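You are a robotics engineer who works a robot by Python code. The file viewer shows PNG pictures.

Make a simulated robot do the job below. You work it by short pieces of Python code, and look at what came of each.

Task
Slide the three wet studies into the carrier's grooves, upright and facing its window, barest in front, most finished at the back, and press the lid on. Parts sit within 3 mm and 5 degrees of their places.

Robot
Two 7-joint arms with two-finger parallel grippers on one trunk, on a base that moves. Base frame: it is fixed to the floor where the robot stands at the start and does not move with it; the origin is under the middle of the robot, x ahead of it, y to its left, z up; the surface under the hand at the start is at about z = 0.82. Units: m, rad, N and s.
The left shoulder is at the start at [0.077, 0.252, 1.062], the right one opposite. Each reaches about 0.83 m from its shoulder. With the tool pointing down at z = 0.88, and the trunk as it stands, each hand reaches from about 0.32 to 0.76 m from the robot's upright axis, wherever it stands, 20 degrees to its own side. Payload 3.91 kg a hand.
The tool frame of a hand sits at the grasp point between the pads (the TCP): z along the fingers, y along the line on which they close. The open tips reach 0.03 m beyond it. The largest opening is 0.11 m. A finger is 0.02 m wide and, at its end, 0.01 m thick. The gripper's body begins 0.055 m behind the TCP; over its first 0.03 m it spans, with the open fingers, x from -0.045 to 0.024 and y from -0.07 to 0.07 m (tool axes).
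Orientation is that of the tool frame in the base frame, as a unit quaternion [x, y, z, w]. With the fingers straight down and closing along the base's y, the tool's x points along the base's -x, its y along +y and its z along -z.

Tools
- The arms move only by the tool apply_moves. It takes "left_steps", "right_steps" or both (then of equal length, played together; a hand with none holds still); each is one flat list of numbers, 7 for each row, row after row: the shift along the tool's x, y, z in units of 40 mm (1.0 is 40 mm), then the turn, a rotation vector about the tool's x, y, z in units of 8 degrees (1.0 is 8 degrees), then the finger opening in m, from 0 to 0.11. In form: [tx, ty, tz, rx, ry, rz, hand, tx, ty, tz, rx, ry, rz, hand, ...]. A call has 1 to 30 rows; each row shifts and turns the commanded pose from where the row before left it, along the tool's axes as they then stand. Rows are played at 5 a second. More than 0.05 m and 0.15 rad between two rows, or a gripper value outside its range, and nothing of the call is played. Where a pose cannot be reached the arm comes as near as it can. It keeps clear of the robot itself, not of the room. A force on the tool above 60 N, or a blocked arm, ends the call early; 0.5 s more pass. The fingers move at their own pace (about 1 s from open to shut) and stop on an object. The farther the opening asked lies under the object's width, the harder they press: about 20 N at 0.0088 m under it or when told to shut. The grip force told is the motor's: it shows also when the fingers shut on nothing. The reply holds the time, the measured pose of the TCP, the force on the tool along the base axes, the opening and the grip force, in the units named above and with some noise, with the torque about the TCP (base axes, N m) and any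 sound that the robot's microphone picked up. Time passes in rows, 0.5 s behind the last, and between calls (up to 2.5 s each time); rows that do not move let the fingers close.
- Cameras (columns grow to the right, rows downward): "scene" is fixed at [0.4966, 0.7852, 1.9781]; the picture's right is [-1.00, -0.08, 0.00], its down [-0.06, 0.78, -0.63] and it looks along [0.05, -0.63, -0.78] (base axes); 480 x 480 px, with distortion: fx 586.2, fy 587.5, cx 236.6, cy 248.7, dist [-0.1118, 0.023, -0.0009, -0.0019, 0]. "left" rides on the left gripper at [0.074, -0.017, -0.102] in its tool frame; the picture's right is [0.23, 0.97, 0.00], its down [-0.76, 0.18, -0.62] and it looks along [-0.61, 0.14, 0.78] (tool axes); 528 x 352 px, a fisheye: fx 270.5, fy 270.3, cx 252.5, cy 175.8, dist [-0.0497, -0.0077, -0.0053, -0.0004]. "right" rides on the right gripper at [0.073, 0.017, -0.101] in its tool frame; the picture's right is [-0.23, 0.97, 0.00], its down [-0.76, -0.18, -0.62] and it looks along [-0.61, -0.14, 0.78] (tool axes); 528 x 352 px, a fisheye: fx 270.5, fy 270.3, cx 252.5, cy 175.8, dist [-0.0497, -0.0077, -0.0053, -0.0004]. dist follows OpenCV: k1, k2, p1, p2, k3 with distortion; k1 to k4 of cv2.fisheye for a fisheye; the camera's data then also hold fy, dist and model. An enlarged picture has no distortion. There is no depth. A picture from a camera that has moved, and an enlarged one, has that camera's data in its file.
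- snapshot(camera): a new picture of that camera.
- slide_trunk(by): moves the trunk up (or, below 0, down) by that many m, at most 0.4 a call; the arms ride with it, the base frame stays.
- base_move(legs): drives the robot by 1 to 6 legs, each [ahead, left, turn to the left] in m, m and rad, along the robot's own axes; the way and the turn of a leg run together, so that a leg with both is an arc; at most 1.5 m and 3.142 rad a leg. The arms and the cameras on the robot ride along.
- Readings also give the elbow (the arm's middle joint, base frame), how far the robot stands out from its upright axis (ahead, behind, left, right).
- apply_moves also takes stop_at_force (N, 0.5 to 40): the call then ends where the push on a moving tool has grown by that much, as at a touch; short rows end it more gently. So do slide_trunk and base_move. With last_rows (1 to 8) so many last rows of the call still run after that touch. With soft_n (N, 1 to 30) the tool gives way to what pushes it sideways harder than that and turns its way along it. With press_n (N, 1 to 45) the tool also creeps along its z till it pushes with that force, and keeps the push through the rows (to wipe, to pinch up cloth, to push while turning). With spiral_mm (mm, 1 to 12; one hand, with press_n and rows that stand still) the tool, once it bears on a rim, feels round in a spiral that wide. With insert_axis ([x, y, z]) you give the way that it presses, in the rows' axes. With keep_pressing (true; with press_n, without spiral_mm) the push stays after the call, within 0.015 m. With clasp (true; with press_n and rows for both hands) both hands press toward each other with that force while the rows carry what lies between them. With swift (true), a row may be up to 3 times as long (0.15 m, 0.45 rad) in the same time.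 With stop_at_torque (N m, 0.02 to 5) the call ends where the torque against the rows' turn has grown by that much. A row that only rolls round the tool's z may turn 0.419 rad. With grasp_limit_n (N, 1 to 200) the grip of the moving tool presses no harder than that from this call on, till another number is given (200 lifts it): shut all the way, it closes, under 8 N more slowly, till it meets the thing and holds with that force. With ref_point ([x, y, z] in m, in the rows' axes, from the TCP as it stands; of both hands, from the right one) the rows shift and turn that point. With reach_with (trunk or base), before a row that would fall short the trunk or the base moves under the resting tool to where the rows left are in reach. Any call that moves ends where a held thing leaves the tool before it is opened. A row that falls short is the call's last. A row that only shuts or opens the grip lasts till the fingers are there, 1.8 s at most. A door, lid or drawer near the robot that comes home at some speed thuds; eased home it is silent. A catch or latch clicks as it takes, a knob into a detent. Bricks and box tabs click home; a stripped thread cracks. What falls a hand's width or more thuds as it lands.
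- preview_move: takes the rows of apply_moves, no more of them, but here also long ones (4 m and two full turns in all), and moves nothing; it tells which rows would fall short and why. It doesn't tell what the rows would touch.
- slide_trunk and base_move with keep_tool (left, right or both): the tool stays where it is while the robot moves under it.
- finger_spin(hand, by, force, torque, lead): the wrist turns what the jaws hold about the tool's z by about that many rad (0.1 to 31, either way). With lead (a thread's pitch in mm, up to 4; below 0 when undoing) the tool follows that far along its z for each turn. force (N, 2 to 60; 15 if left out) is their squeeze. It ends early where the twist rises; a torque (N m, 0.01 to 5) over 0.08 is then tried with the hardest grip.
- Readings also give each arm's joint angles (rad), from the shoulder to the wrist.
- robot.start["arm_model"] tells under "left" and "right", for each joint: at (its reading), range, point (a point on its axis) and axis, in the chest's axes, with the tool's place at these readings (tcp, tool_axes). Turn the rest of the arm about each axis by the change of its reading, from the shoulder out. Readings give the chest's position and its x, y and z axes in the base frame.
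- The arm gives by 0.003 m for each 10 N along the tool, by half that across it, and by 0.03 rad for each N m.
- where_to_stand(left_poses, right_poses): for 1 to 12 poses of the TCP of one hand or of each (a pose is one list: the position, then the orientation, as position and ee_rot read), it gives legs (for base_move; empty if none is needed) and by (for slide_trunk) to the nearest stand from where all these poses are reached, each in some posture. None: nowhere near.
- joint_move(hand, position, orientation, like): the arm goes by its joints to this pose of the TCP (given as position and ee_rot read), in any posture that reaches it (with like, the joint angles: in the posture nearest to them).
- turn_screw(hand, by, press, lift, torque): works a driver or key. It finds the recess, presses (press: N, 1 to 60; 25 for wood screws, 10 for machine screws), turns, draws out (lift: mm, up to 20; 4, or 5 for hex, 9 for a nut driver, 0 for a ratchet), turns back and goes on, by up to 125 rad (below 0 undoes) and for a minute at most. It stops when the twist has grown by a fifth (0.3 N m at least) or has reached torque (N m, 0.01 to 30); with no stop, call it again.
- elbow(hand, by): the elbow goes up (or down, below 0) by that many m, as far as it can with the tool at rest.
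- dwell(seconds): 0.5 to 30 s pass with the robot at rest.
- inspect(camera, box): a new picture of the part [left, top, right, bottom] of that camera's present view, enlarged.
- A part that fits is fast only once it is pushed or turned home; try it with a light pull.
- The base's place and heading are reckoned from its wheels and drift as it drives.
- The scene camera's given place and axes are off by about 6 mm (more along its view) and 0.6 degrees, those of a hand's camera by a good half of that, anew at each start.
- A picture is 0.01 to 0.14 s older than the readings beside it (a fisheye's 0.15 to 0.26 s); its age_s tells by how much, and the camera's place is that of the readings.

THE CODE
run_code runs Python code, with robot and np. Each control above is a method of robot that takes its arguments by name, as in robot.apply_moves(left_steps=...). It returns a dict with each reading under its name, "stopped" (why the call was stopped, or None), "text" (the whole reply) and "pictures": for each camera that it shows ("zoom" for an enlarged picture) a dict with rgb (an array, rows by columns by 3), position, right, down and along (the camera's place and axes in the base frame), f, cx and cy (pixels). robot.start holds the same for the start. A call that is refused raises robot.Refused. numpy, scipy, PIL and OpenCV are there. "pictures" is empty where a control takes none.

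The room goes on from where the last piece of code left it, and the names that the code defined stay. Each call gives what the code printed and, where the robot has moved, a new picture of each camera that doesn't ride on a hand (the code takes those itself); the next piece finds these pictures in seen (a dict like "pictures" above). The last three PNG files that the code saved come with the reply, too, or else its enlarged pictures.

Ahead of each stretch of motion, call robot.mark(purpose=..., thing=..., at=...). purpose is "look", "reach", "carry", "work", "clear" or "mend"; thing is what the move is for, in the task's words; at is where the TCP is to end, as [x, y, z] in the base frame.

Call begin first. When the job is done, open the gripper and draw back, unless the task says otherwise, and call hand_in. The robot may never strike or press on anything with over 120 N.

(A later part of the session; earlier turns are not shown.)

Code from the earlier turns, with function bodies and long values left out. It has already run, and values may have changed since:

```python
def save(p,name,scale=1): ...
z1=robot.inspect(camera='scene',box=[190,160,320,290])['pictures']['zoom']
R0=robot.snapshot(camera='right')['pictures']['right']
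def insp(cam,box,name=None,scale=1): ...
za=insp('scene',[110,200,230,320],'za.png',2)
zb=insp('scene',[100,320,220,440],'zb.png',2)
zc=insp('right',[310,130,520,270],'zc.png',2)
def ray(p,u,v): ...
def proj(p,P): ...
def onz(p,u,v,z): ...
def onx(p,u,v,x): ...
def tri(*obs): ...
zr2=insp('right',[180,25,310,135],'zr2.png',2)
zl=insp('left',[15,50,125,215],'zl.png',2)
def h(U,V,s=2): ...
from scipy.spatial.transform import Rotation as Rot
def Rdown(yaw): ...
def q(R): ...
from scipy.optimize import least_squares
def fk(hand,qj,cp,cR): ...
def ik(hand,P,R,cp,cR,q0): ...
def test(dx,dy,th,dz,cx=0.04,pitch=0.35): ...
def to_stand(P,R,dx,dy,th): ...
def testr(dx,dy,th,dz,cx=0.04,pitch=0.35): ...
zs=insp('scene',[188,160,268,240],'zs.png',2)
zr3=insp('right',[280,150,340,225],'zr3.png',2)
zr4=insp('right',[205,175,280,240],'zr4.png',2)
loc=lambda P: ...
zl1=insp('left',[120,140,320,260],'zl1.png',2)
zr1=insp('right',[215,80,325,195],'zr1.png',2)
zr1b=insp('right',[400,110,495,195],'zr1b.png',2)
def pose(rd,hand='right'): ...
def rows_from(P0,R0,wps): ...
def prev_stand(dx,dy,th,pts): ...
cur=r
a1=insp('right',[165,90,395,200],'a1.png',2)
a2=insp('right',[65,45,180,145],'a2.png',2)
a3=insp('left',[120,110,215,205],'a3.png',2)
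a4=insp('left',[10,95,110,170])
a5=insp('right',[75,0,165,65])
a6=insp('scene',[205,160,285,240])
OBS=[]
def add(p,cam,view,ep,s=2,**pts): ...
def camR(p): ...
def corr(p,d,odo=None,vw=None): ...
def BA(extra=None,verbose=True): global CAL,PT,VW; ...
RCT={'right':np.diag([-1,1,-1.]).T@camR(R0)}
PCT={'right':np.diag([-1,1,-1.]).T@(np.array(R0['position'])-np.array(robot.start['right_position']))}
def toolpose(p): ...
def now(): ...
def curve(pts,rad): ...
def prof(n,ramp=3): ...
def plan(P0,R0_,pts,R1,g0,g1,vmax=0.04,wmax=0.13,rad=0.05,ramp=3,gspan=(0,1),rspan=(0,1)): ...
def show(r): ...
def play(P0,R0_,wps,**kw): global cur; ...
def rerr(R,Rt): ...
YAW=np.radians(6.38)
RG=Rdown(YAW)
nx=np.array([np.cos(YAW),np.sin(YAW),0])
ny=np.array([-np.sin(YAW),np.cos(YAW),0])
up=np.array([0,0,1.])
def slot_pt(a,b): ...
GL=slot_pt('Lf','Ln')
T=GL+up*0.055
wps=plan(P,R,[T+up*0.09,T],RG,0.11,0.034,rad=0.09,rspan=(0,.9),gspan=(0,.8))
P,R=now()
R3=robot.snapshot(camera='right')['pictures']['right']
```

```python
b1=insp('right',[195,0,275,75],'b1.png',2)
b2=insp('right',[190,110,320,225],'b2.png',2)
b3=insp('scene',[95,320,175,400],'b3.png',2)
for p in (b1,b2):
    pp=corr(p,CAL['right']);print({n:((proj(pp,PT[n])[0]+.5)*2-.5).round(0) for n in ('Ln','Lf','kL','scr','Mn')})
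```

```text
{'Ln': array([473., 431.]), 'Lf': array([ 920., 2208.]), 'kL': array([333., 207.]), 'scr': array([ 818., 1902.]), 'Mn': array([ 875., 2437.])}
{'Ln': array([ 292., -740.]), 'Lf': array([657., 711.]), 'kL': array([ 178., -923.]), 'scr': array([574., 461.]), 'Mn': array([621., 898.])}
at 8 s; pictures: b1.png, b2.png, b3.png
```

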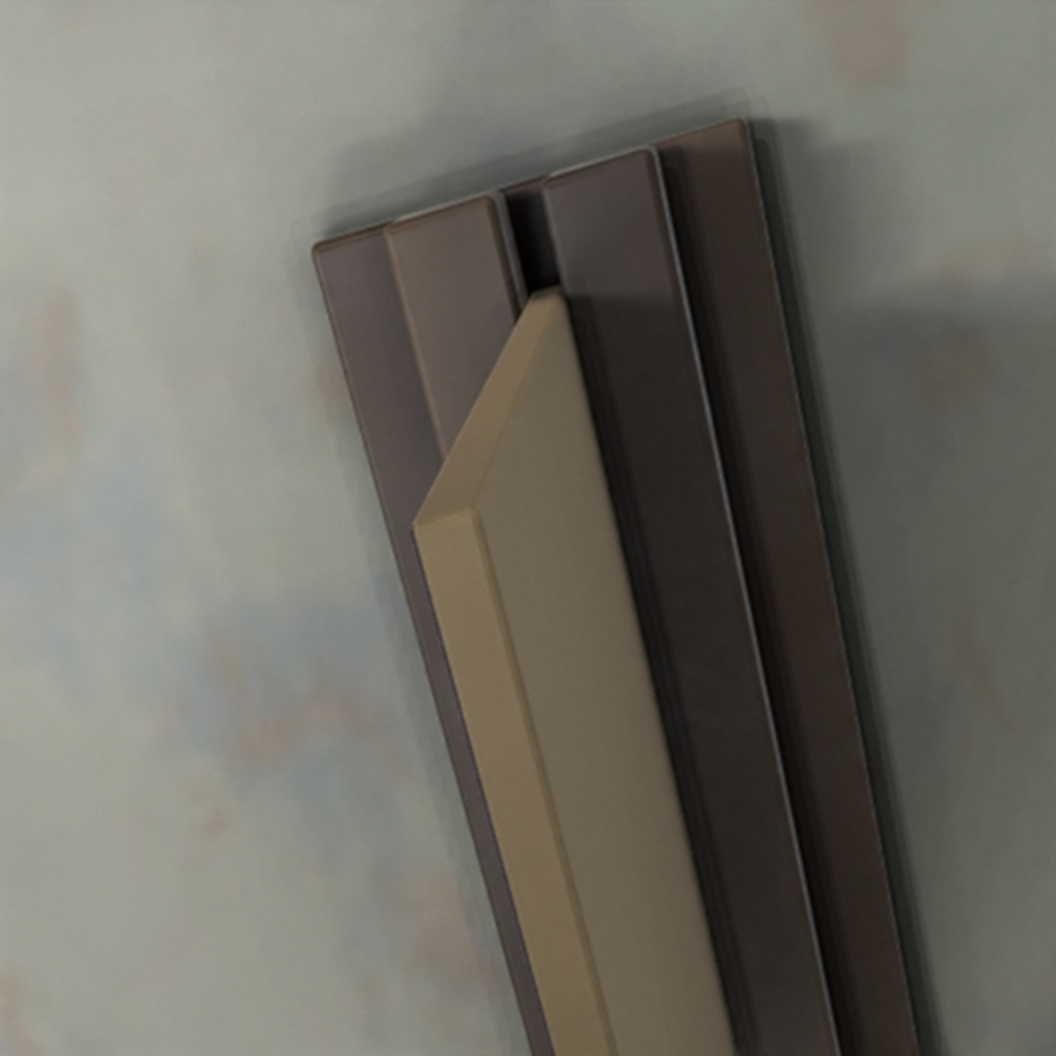

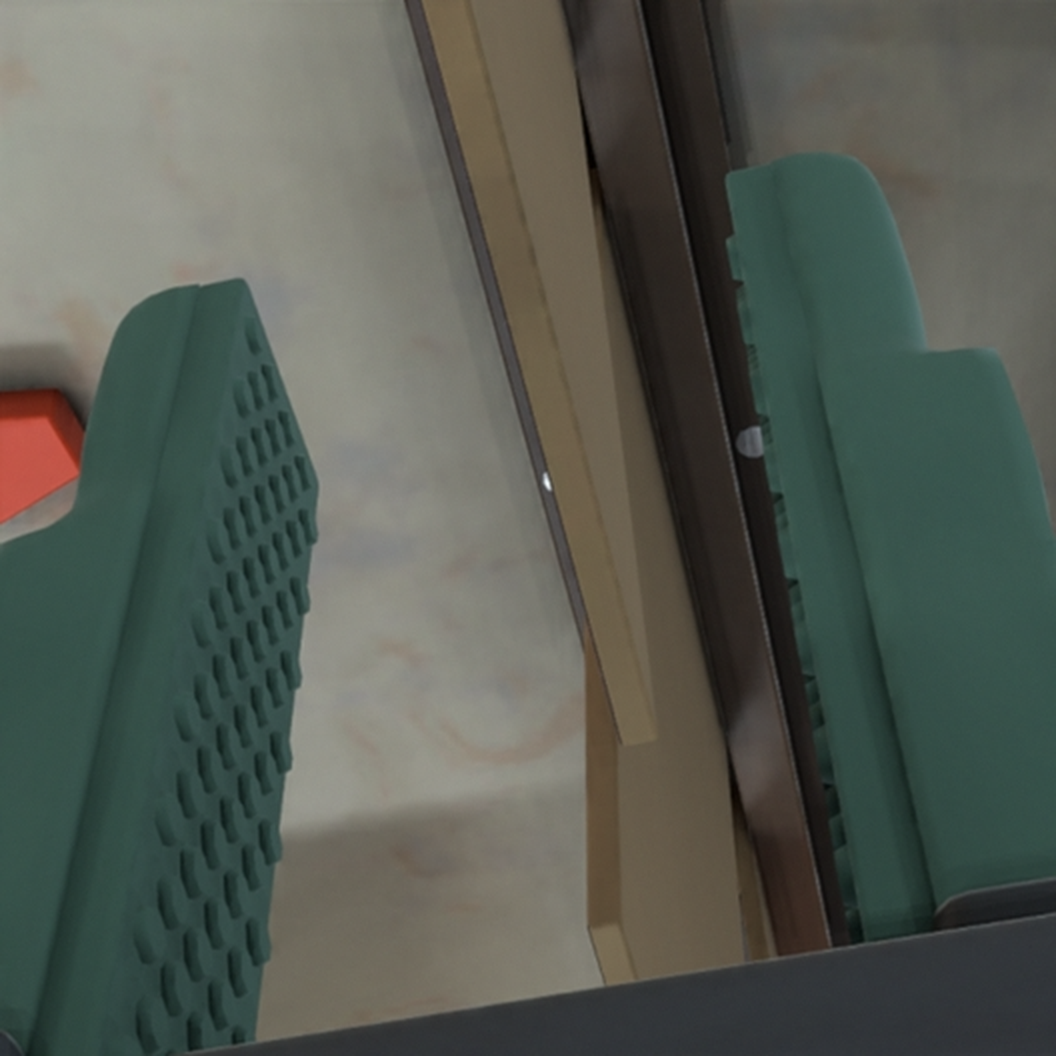

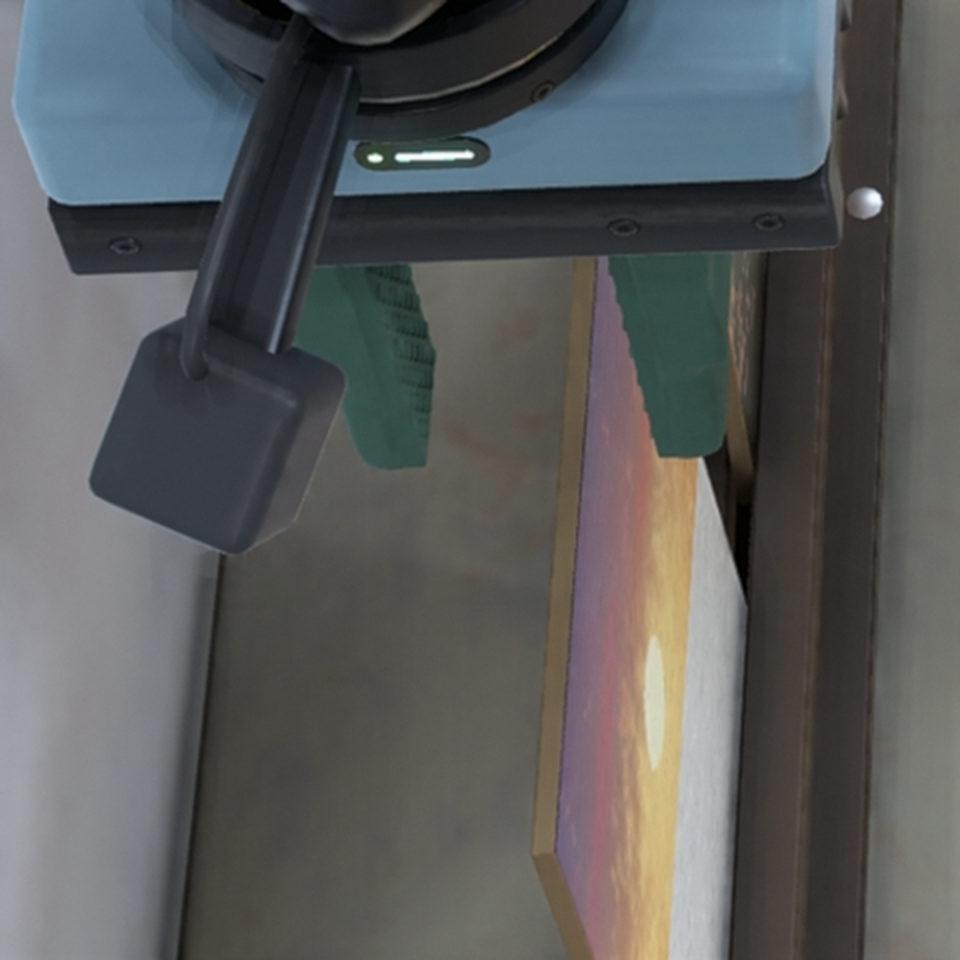

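```python
add(b1,'right','R3',1,Ln=(413,527),kL=(314,248))
add(b2,'right','R3',1,Lf=(621,744),Mn=(588,929),scr=(551,481))
FT=[(b2,'right','R3',b2,(1,-1),h(244,279),0.0348),(b2,'right','R3',b2,(1,1),h(727,175),0.0348),(b2,'right','R3',b2,(-1,-1),h(319,490),0.0348),
    (b3,'scene','R3',b2,(1,1),h(426,466),0.0348),(b3,'scene','R3',b2,(-1,1),h(436,355),0.0348),(b3,'scene','R3',b2,(1,-1),h(660,456),0.0348)]
def truetool(hp,v):
    P,R=toolpose(hp)
    Rv=Rot.from_rotvec(v[3:]).as_matrix();o=np.array(hp['position'])
    return o+v[:3]+Rv@(P-o),Rv@R
def BA(verbose=True,vs=(.0005,.0015)):
    global CAL,PT,VW,FG
    names=sorted({o[4] for o in OBS});views=sorted({o[2] for o in OBS if o[2]!='S'})
    X0=[PT[n] if n in PT else tri(*[(o[0],o[5],o[6]) for o in OBS if o[4]==n])[0] for n in names]
    nv=len(views)
    def unpack(x): return dict(scene=x[0:6],right=x[6:12],left=x[12:18],odo=x[18:21],fg=x[21:24]),dict(zip(views,x[24:24+6*nv].reshape(-1,6))),dict(zip(names,x[24+6*nv:].reshape(-1,3)))
    groups={}
    for o in OBS: groups.setdefault(id(o[0]),[]).append(o)
    def res(x):
        cal,vw,pt=unpack(x);out=[]
        for g in groups.values():
            p,cam,view,ep=g[0][:4];pp=corr(p,cal[cam],cal['odo'] if ep==0 else None,vw.get(view))
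            out.append(((proj(pp,[pt[o[4]] for o in g])-[[o[5],o[6]] for o in g])/0.7).ravel())
        for p,cam,view,hp,(sx,sy),uv,wd in FT:
            P,R=truetool(hp,vw[view]);fg=cal['fg']
            X=P+R@np.array([sx*(0.01+fg[0]),sy*(wd/2+fg[1]),0.03+fg[2]])
            out.append((proj(corr(p,cal[cam],None,vw[view] if cam!='scene' else None),X)[0]-uv)/1.5)
        out+= [cal['fg']/np.array([.002,.001,.001]),cal['scene']/np.array([.008,.008,.012,.012,.012,.012]),cal['right']/np.array([.003,.003,.003,.006,.006,.006]),cal['left']/np.array([.003,.003,.003,.006,.006,.006]),cal['odo']/np.array([.01,.01,.02])]
        out+=[vw[v]/np.array([vs[0]]*3+[vs[1]]*3) for v in views]
        for grp in (['bR','fR','fL','bL','ibR','ifR','ifL','ibL'],['l00','l01','l10','l11'],['Lf','Ln','Mf','Mn','Rf','Rn'],['kL','kR']):
            z=np.array([pt[n][2] for n in grp]);out.append((z-z.mean())/.0002)
        return np.concatenate(out)
    x0=np.r_[np.concatenate([CAL.get(k,np.zeros(3)) for k in ('scene','right','left','odo','fg')]),np.concatenate([VW.get(v,np.zeros(6)) for v in views]),np.ravel(X0)]
    s=least_squares(res,x0,loss='soft_l1',f_scale=2,x_scale=1e-3)
    CAL,VW,PT=unpack(s.x)
    if verbose:
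        rr=res(s.x);k=0
        for g in groups.values():
            e=rr[k:k+2*len(g)].reshape(-1,2)*.7;k+=2*len(g)
            print(g[0][2],{o[4]:round(float(np.hypot(*x)),1) for o,x in zip(g,e)})
        print('FT',(rr[k:k+2*len(FT)]*1.5).round(1))
        for k in CAL: print(k,(CAL[k]*1000).round(1))
        for k in VW: print(k,(VW[k]*1000).round(1))
    for a,b in [('Lf','Ln'),('Mf','Mn'),('Rf','Rn'),('fR','fL'),('bR','bL'),('ifR','ifL'),('ibR','ibL'),('l00','l01'),('l10','l11'),('kR','kL')]:
        d=PT[b]-PT[a];print(a,b,round(np.linalg.norm(d)*1000,1),round(np.degrees(np.arctan2(-d[0],d[1])),2),(PT[a]+PT[b])/2)
    return s
s=BA()
print(slot_pt('Lf','Ln'),now()[0])
```

```text
S {'bR': 0.3, 'fR': 0.0, 'fL': 0.4, 'bL': 0.2, 'ibR': 0.2, 'ifR': 0.3, 'ifL': 0.7, 'ibL': 0.2}
S {'l00': 0.8, 'l01': 0.6, 'l11': 0.5, 'l10': 0.6}
S {'Rf': 0.2, 'Rn': 0.0, 'Mf': 0.1, 'Mn': 0.7, 'kR': 1.7}
S {'Lf': 0.4, 'Ln': 0.9, 'scr': 1.1, 'kL': 0.9}
R1 {'fR': 0.3, 'fL': 0.5, 'bL': 0.4, 'bR': 0.1, 'ifR': 0.7, 'ifL': 0.2, 'ibL': 0.3, 'ibR': 0.2, 'l10': 0.5, 'l11': 0.4}
R1 {'Lf': 0.7, 'Ln': 0.2, 'Mn': 0.2, 'kL': 0.1}
R0 {'fR': 0.4, 'ifR': 0.2}
R0 {'fL': 0.3, 'ifL': 0.3, 'bL': 0.3, 'ibL': 0.2}
R0 {'l00': 0.2, 'l01': 0.4, 'l11': 0.4, 'l10': 0.6}
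R0 {'Ln': 0.5, 'Lf': 0.3}
L0 {'l00': 0.2, 'l01': 1.9, 'l11': 0.5, 'l10': 0.9, 'fR': 0.4, 'bR': 0.4}
L1 {'scr': 0.5, 'kL': 1.0, 'kR': 0.5}
R2 {'Rn': 0.5, 'Mf': 0.3, 'Mn': 0.5, 'Lf': 0.3, 'scr': 0.5, 'kL': 1.3, 'kR': 1.0}
R2 {'fR': 1.7, 'fL': 1.0, 'bL': 0.3, 'bR': 0.7, 'ifR': 0.8, 'ifL': 0.1, 'ibL': 0.2, 'ibR': 0.2}
R2 {'l00': 0.2, 'l01': 0.9, 'l11': 0.4, 'l10': 0.3}
L2 {'Ln': 1.2, 'kL': 1.1}
L2 {'Rf': 0.4, 'Rn': 0.4, 'Mf': 0.1, 'kR': 0.5}
R3 {'Ln': 0.3, 'kL': 0.5}
R3 {'Lf': 0.2, 'Mn': 0.3, 'scr': 0.6}
FT [-0.6 -0.1 -0.7  0.5 -0.6 -0.1 -0.5  0.1 -0.8  0.4 -2.9  1. ]
scene [  5.6 -12.3  -3.7  -8.4  -0.6   3.5]
right [-0.2 -2.7 -5.   6.5  2.5  3.7]
left [ 1.7 -2.9  0.1 -4.9  1.9 -1.4]
odo [-3.7 -3.  -3. ]
fg [-0.4  0.3  0.1]
L0 [-0.  -0.4  0.  -0.3  0.  -0.9]
L1 [-0.1  0.2  0.1  1.7 -0.3  0.1]
L2 [-0.   0.2 -0.2 -1.1 -0.2  0.9]
R0 [ 0.3  0.1 -0.1  0.5 -0.7  0.9]
R1 [-0.2  0.1  0.3  0.6  0.4 -0.4]
R2 [ 0.1  0.2  0.1 -0.1 -0.2 -1.5]
R3 [-0.1 -0.4 -0.2 -0.1  0.5  1.2]
Lf Ln 126.4 6.41 [0.7079 0.2784 1.0024]
Mf Mn 126.3 6.5 [0.7162 0.1264 1.0024]
Rf Rn 126.2 6.35 [ 0.7416 -0.0232  1.0023]
fR fL 139.5 6.34 [ 0.5484 -0.1832  0.9765]
bR bL 139.6 6.32 [ 0.6316 -0.1738  0.9766]
ifR ifL 127.6 6.37 [ 0.5543 -0.1826  0.9766]
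ibR ibL 127.5 6.29 [ 0.6259 -0.1744  0.9766]
l00 l01 150.8 1.69 [ 0.4003 -0.1867  0.8614]
l10 l11 150.5 1.69 [ 0.4944 -0.1842  0.8614]
kR kL 448.7 6.42 [0.6985 0.1247 0.8202]
[0.7052 0.2781 1.0024] [0.7109 0.2786 1.0564]
at 8 s; pictures: none, as the robot has not moved
```

```python
GL=slot_pt('Lf','Ln')
P,R=now();T=GL+up*0.014
wps=plan(P,R,[T+up*0.02,T],RG,0.034,0.024,vmax=0.018,rad=0.02,ramp=2)
play(P,R,wps,stop_at_force=6) if False else play(P,R,wps)
P,R=now();print(len(wps),P-T,rerr(R,RG))
c1=insp('right',[190,110,320,225],'c1.png',1)
c2=insp('scene',[100,325,180,405],'c2.png',1)
c3=insp('right',[170,0,290,100],'c3.png',1)
```

```text
t 9.8 stopped None pos [0.7041, 0.2782, 1.0185] F [-0.7, 0.1, -0.1] T [-0.01, 0.02, 0.01] w 0.0236 gf 0.1 q [2.108, -0.045, -1.887, 0.829, -1.227, 1.454, -0.695] chest [0.1371, 0.1921, 1.1949]
["right joints allow a turn about the tool's z of: [3.84, -2.269]"]
4 [-0.0004  0.0006  0.0009] [-0.06  0.01 -0.17]
at 10 s; pictures: scene, c1.png, c2.png, c3.png
```

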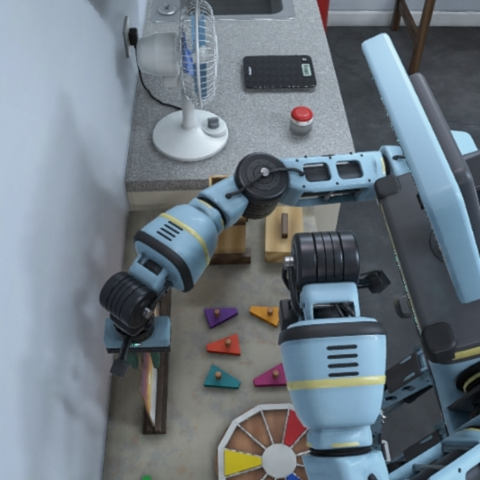

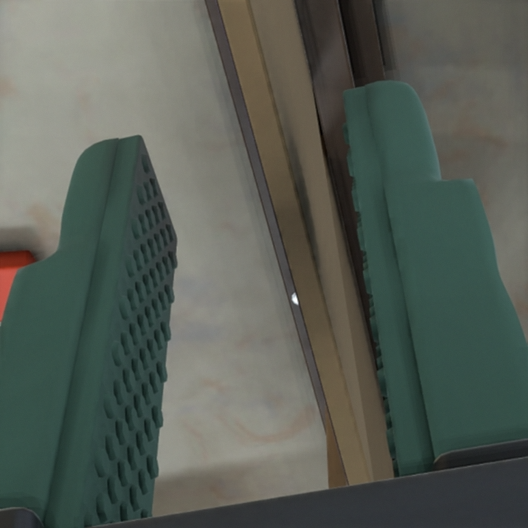

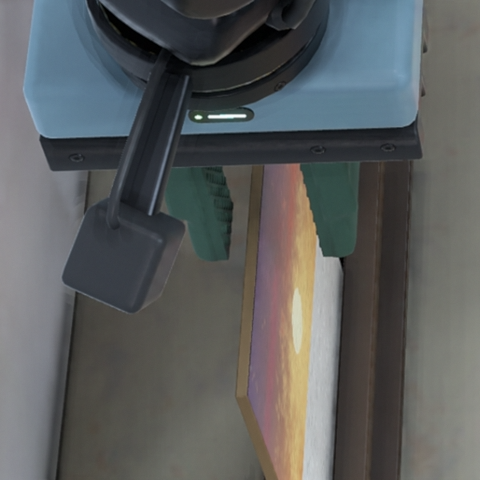

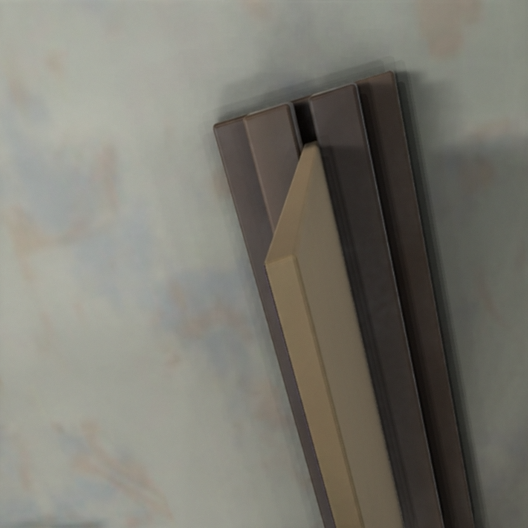

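```python
def now(n=6):
    Ps=[];Rs=[]
    for i in range(n):
        p=robot.snapshot(camera='right')['pictures']['right'];P,R=toolpose(p);Ps.append(P);Rs.append(R)
    global NOWSD;NOWSD=np.std(Ps,0)
    return np.mean(Ps,0),Rot.from_matrix(Rs).mean().as_matrix()
P,R=now();print(P-T,NOWSD,rerr(R,RG))
cur=robot.apply_moves(right_steps=[0,0,0,0,0,0,0.0]);show(cur)
P,R=now();print(P-T,NOWSD,rerr(R,RG))
d1=insp('right',[190,110,320,225],'c1.png',1)
d2=insp('scene',[100,325,180,405],'c2.png',1)
d3=insp('right',[170,0,290,100],'c3.png',2)
```

```text
[-0.0004  0.0006  0.0009] [0. 0. 0.] [-0.06  0.01 -0.17]
t 10.4 stopped None pos [0.7041, 0.2783, 1.0186] F [-0.1, -0.2, 0.3] T [0.02, 0.0, -0.02] w 0.003 gf 20.1 q [2.108, -0.045, -1.887, 0.829, -1.227, 1.454, -0.695] chest [0.1371, 0.1921, 1.1949]
["right joints allow a turn about the tool's z of: [3.84, -2.269]"]
[-0.0004  0.0007  0.001 ] [0. 0. 0.] [-0.06 -0.   -0.14]
at 10 s; pictures: scene, c1.png, c2.png, c3.png
```

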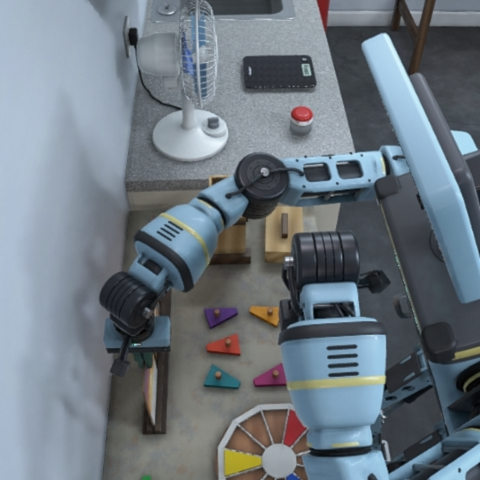

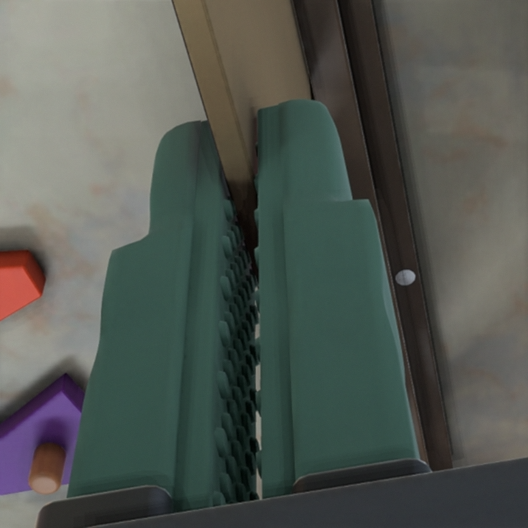

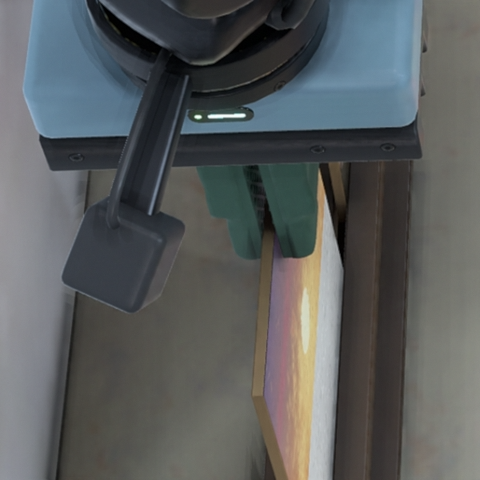

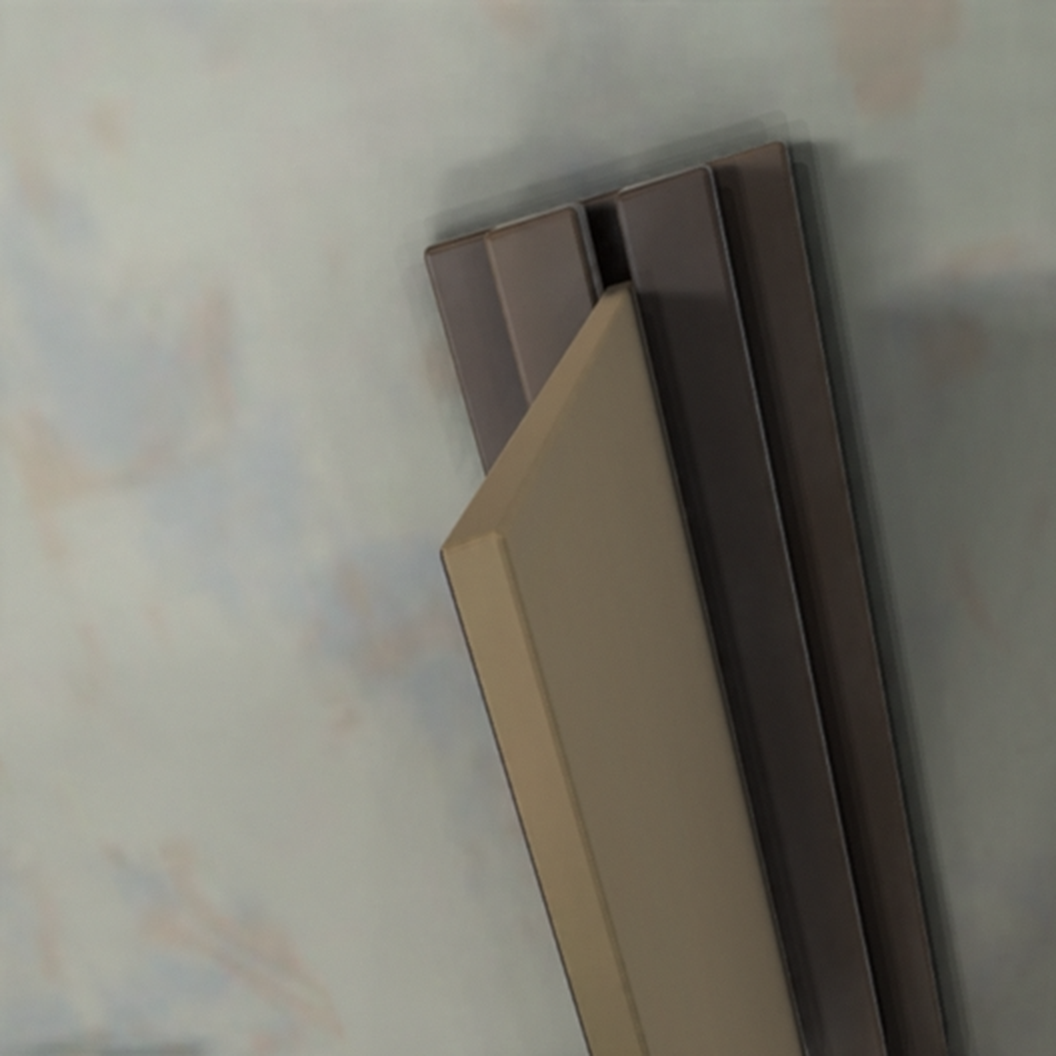

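```python
def now():
    p=robot.snapshot(camera='right')['pictures']['right'];P,R=toolpose(p)
    return (P+np.array(cur['right_position']))/2,R
def carrier():
    C=np.mean([PT[n] for n in ['bR','fR','fL','bL','ibR','ifR','ifL','ibL']],0)
    d=sum(PT[b]-PT[a] for a,b in [('fR','fL'),('bR','bL'),('ifR','ifL'),('ibR','ibL')]);return C,np.arctan2(-d[0],d[1])
C,cy_=carrier();print(C,np.degrees(cy_))
RC=Rdown(cy_)
P,R=now();PgL=P.copy()
H1=C-0.022*nx+up*(0.1935+0.013)
pts=[P+up*0.10,np.array([0.615,0.17,1.175]),H1+ny*0.15+up*0.012,H1]
wps=plan(P,R,pts,RC,0,0,vmax=0.04,rad=[0.055,0.08,0.08],ramp=4)
for w in wps: print(w[0])
print(robot.preview_move(right_steps=rows_from(P,R,wps))['text'])
```

```text
[ 0.5901 -0.1785  0.9766] 6.329937065957899
[0.7044 0.2785 1.0248]
[0.7044 0.2785 1.0412]
[0.7044 0.2784 1.0674]
[0.6991 0.272  1.102 ]
[0.6826 0.252  1.1301]
[0.6602 0.2248 1.1462]
[0.6385 0.1956 1.1595]
[0.6196 0.1634 1.1701]
[0.6037 0.129  1.1778]
[0.5907 0.0928 1.1827]
[0.5792 0.056  1.1863]
[0.5684 0.0189 1.1896]
[ 0.5613 -0.0191  1.1914]
[ 0.5581 -0.0577  1.1914]
[ 0.559  -0.0964  1.1898]
[ 0.5627 -0.132   1.187 ]
[ 0.5656 -0.1579  1.1849]
[ 0.5674 -0.1742  1.1836]
[ 0.5682 -0.1809  1.1831]
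every row is in reach
at 10 s; pictures: scene
```

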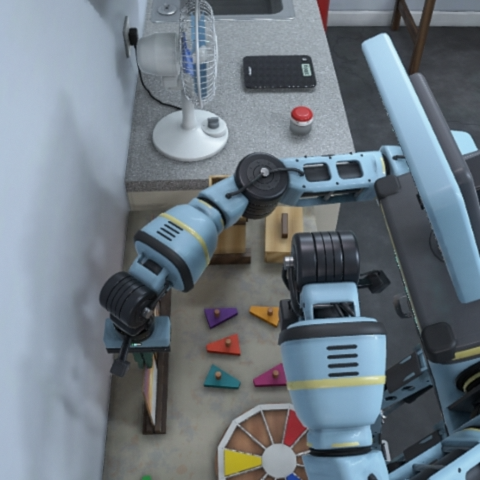

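```python
pts=[P+up*0.09,np.array([0.60,0.20,1.17]),H1+ny*0.15+up*0.012,H1]
wps=plan(P,R,pts,RC,0,0,vmax=0.04,rad=[0.05,0.09,0.08],ramp=4)
print(len(wps),robot.preview_move(right_steps=rows_from(P,R,wps))['text'])
robot.mark(purpose='carry',thing='barest study',at=(H1-up*0.165).tolist())
play(P,R,wps)
P,R=now();print(P-H1,rerr(R,RC))
R4=robot.snapshot(camera='right')['pictures']['right'];save(R4,'r.png',2)
e1=insp('right',[185,0,295,90],'e1.png',2)
e2=insp('scene',[188,155,268,235],'e2.png',2)
```

```text
19 every row is in reach
t 12.2 stopped stopped in row 7 (right hand): the held thing left the tool; the commanded pose is now the measured one pos [0.6595, 0.248, 1.1371] F [0.3, 0.6, -0.3] T [-0.03, 0.04, 0.02] w 0.0001 gf 16.0 q [2.361, 0.136, -1.82, 1.166, -1.122, 1.567, -0.543] chest [0.1393, 0.1936, 1.1943]
["right joints allow a turn about the tool's z of: [3.84, -2.443]", 'stopped in row 7 (right hand): the held thing left the tool; the commanded pose is now the measured one']
[ 0.0907  0.4282 -0.0456] [-0.13 -0.22  0.01]
at 12 s; pictures: scene, r.png, e1.png, e2.png
```

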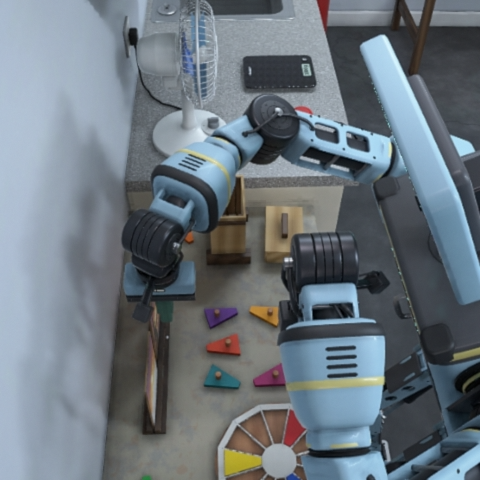

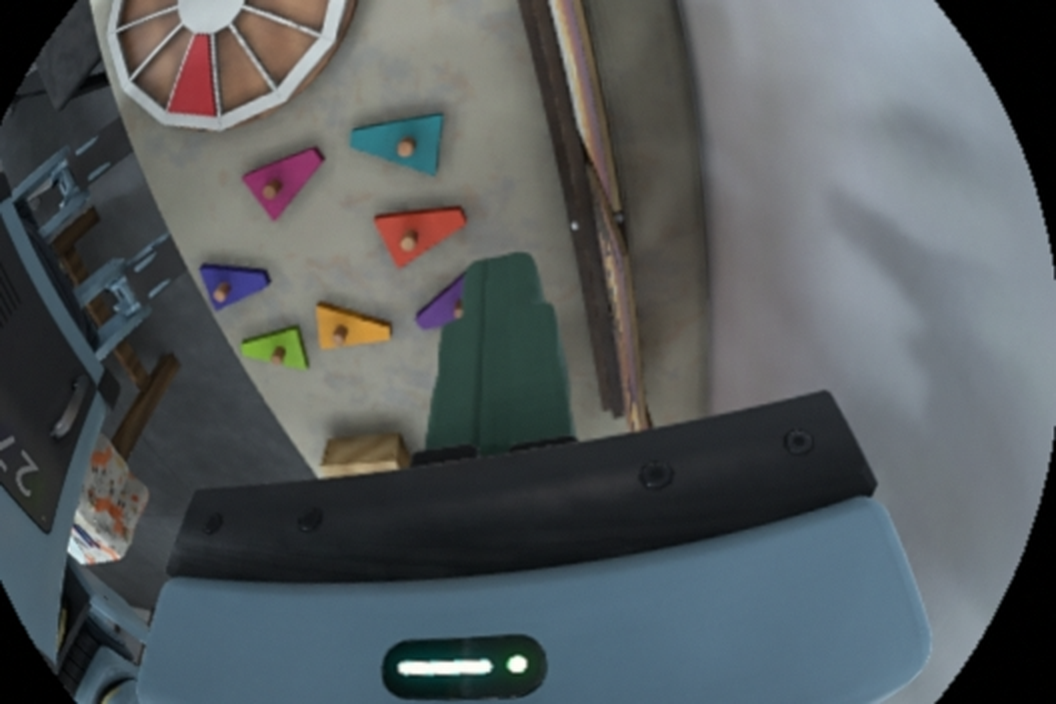

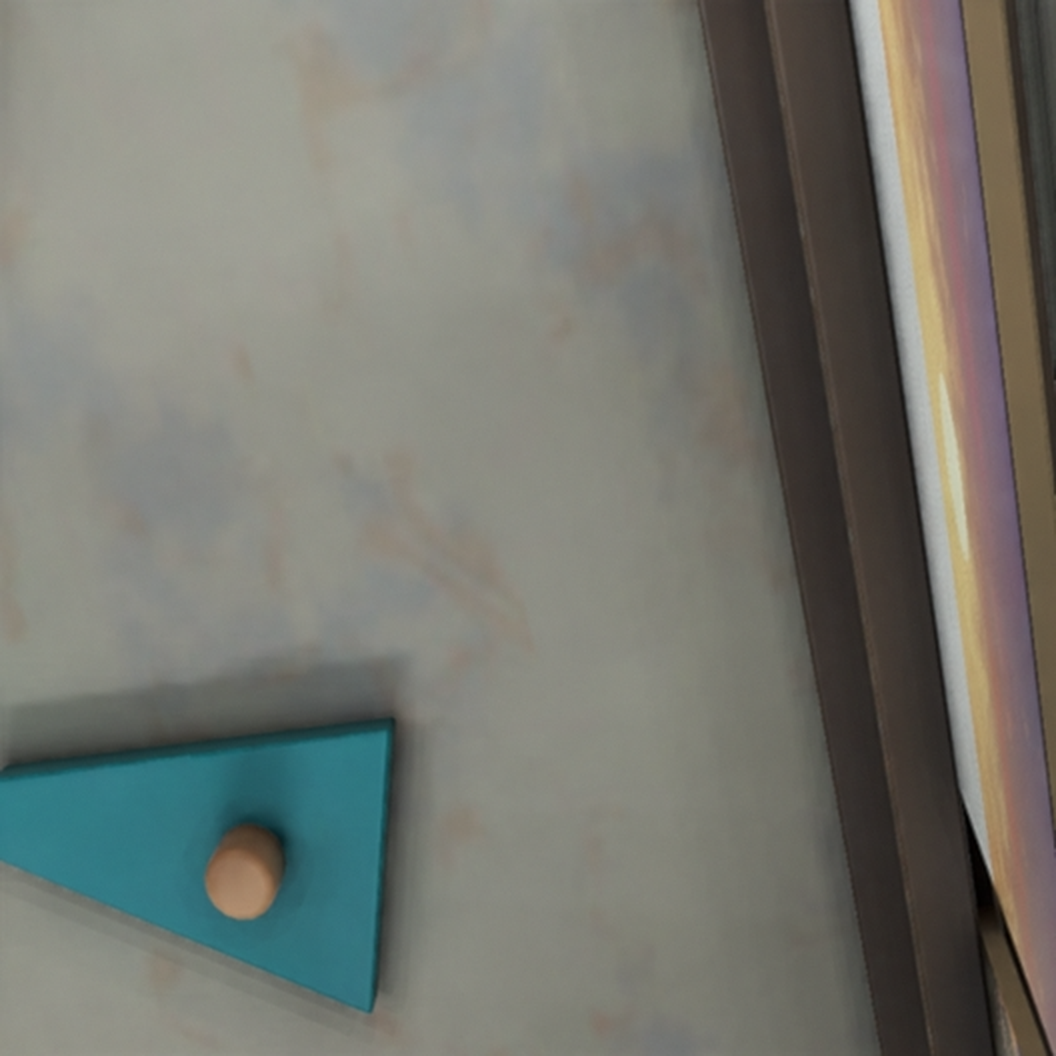

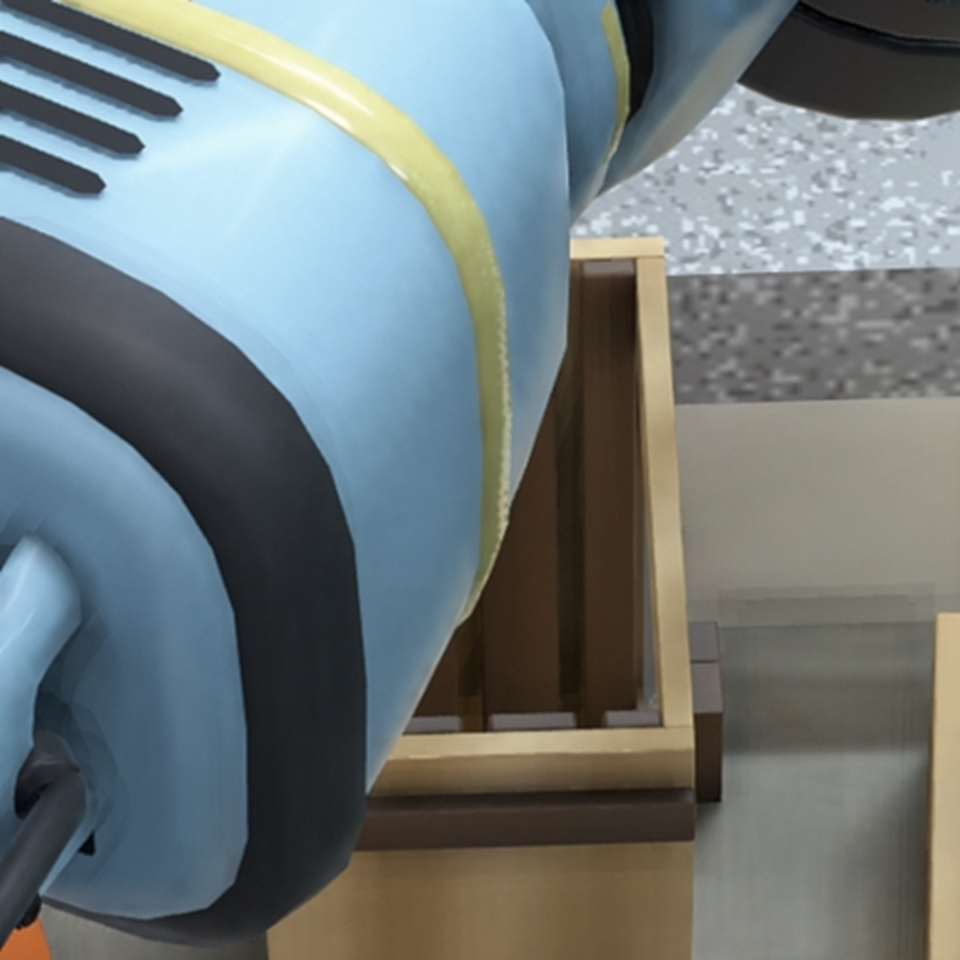

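```python
zb2=insp('scene',[100,320,220,440],'zb2.png',2)
f1=insp('left',[120,110,215,205],'f1.png',2)
f2=insp('right',[250,0,350,130],'f2.png',2)
print(cur['text'])
```

```text
clock: 12.2
left_position: [0.4257, 0.3722, 1.2613]
left_ee_rot: [-0.079, 0.997, 0.0, -0.001]
left_force: [1.5, 0.0, -0.2]
left_wrist_torque: [-0.02, 0.02, 0.0]
left_gripper_width: 0.1101
left_gripper_force: 0.1
left_joint angles: [2.311, 0.548, -1.119, 1.937, 2.147, -2.014, 1.597]
left_elbow: [0.365, 0.6355, 1.3043]
right_position: [0.6595, 0.248, 1.1371]
right_ee_rot: [0.668, 0.744, 0.001, 0.001]
right_force: [0.3, 0.6, -0.3]
right_wrist_torque: [-0.03, 0.04, 0.02]
right_gripper_width: 0.0001
right_gripper_force: 16.0
right_joint angles: [2.361, 0.136, -1.82, 1.166, -1.122, 1.567, -0.543]
right_elbow: [0.4992, -0.0232, 1.3144]
right joints allow a turn about the tool's z of: [3.84, -2.443]
trunk travel left (down, up): [-0.445, 0.069]
robot x, y, heading: [0.1081, 0.1856, 0.156]
stands out: [0.611, 0.28, 0.478, 0.341]
chest position: [0.1393, 0.1936, 1.1943]
chest axes: [[0.919, 0.1456, -0.3664], [-0.1572, 0.9876, -0.0018], [0.3616, 0.0593, 0.9305]]
stopped in row 7 (right hand): the held thing left the tool; the commanded pose is now the measured one
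at 12 s; pictures: zb2.png, f1.png, f2.png
```

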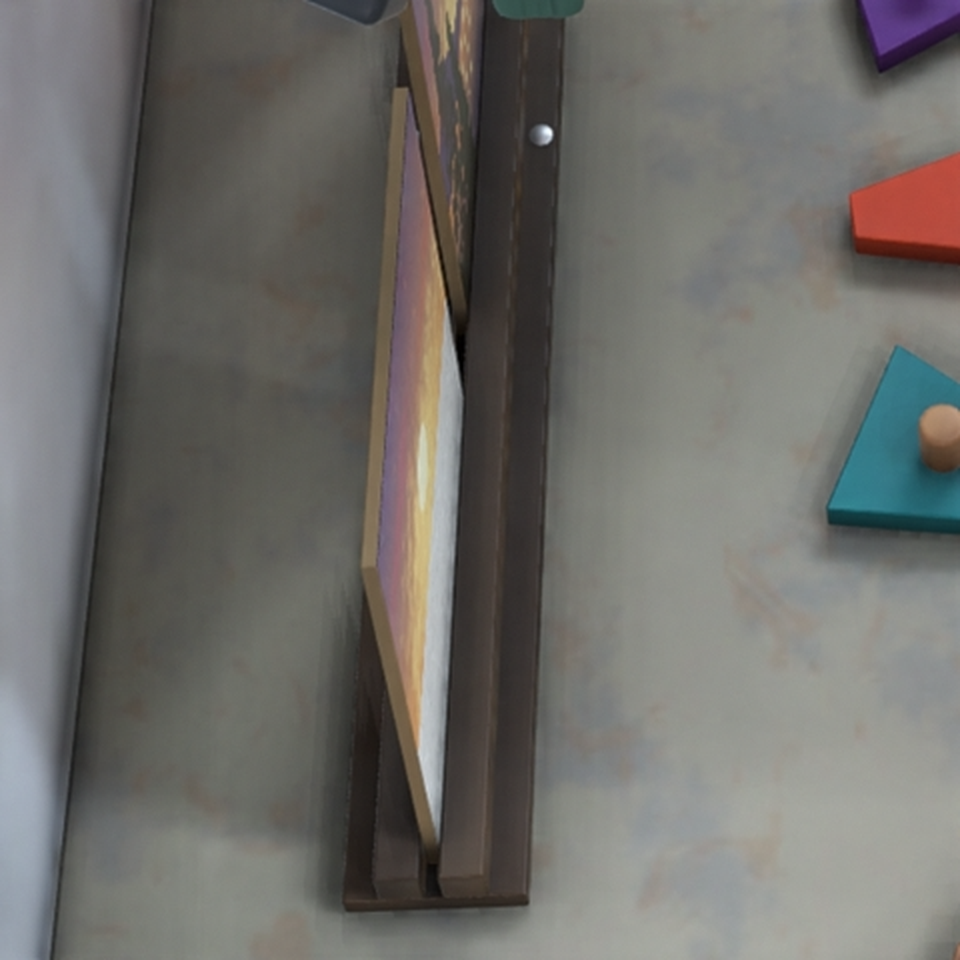

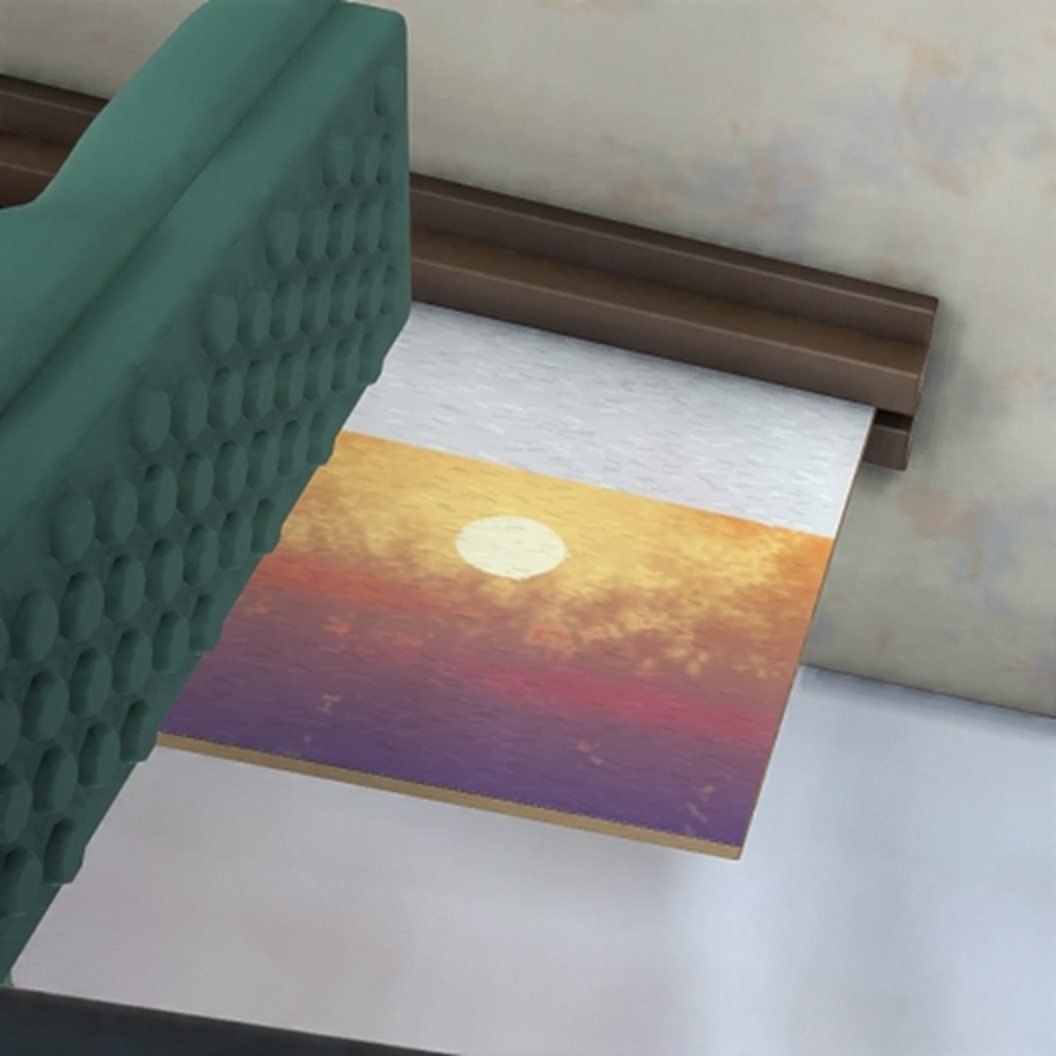

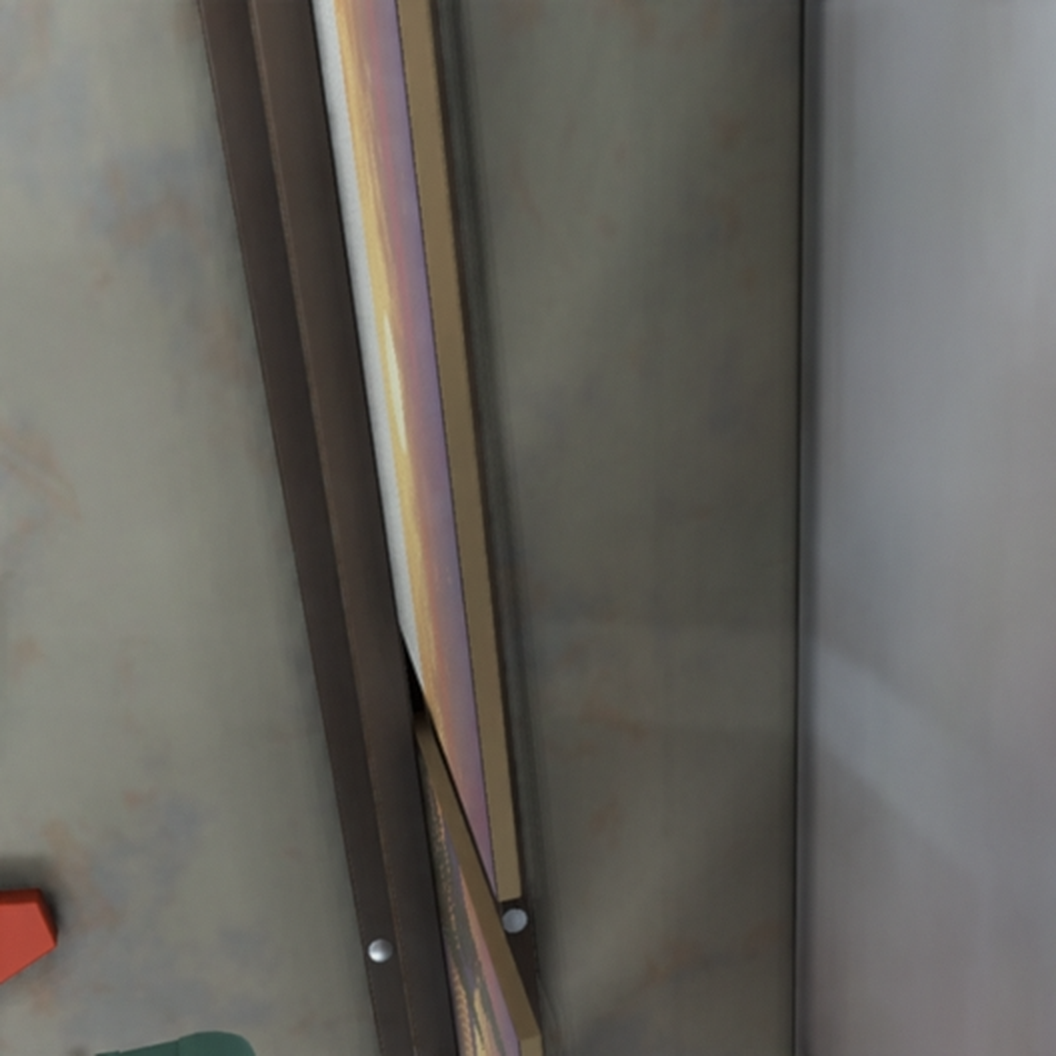

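```python
P,R=now();T=GL+up*0.009
wps=plan(P,R,[T+up*0.075,T],RG,0.0,0.026,vmax=0.028,rad=0.035,ramp=3,gspan=(0,.3))
for w in wps: print(w[0],round(w[2],3))
robot.mark(purpose='mend',thing='barest study',at=T.tolist())
play(P,R,wps)
P,R=now();print(len(wps),P-T,rerr(R,RG))
c1=insp('right',[190,110,320,225],'c1.png',1)
c2=insp('scene',[100,325,180,405],'c2.png',2)
c3=insp('right',[170,0,290,100],'c3.png',2)
```

```text
[0.6628 0.2499 1.1332] 0.004
[0.6722 0.2561 1.1228] 0.013
[0.6871 0.266  1.1061] 0.026
[0.6997 0.2744 1.0838] 0.026
[0.705  0.2779 1.0575] 0.026
[0.7052 0.2781 1.0331] 0.026
[0.7052 0.2781 1.0177] 0.026
[0.7052 0.2781 1.0114] 0.026
t 14.3 stopped None pos [0.703, 0.2776, 1.0096] F [0.7, 0.3, -0.6] T [-0.01, -0.01, 0.0] w 0.0255 gf 0.0 q [2.108, -0.028, -1.892, 0.871, -1.237, 1.431, -0.672] chest [0.1375, 0.1904, 1.1943]
["right joints allow a turn about the tool's z of: [3.84, -2.269]"]
8 [-0.002  -0.0009 -0.0014] [-0.   -0.3  -0.15]
at 14 s; pictures: scene, c1.png, c2.png, c3.png
```

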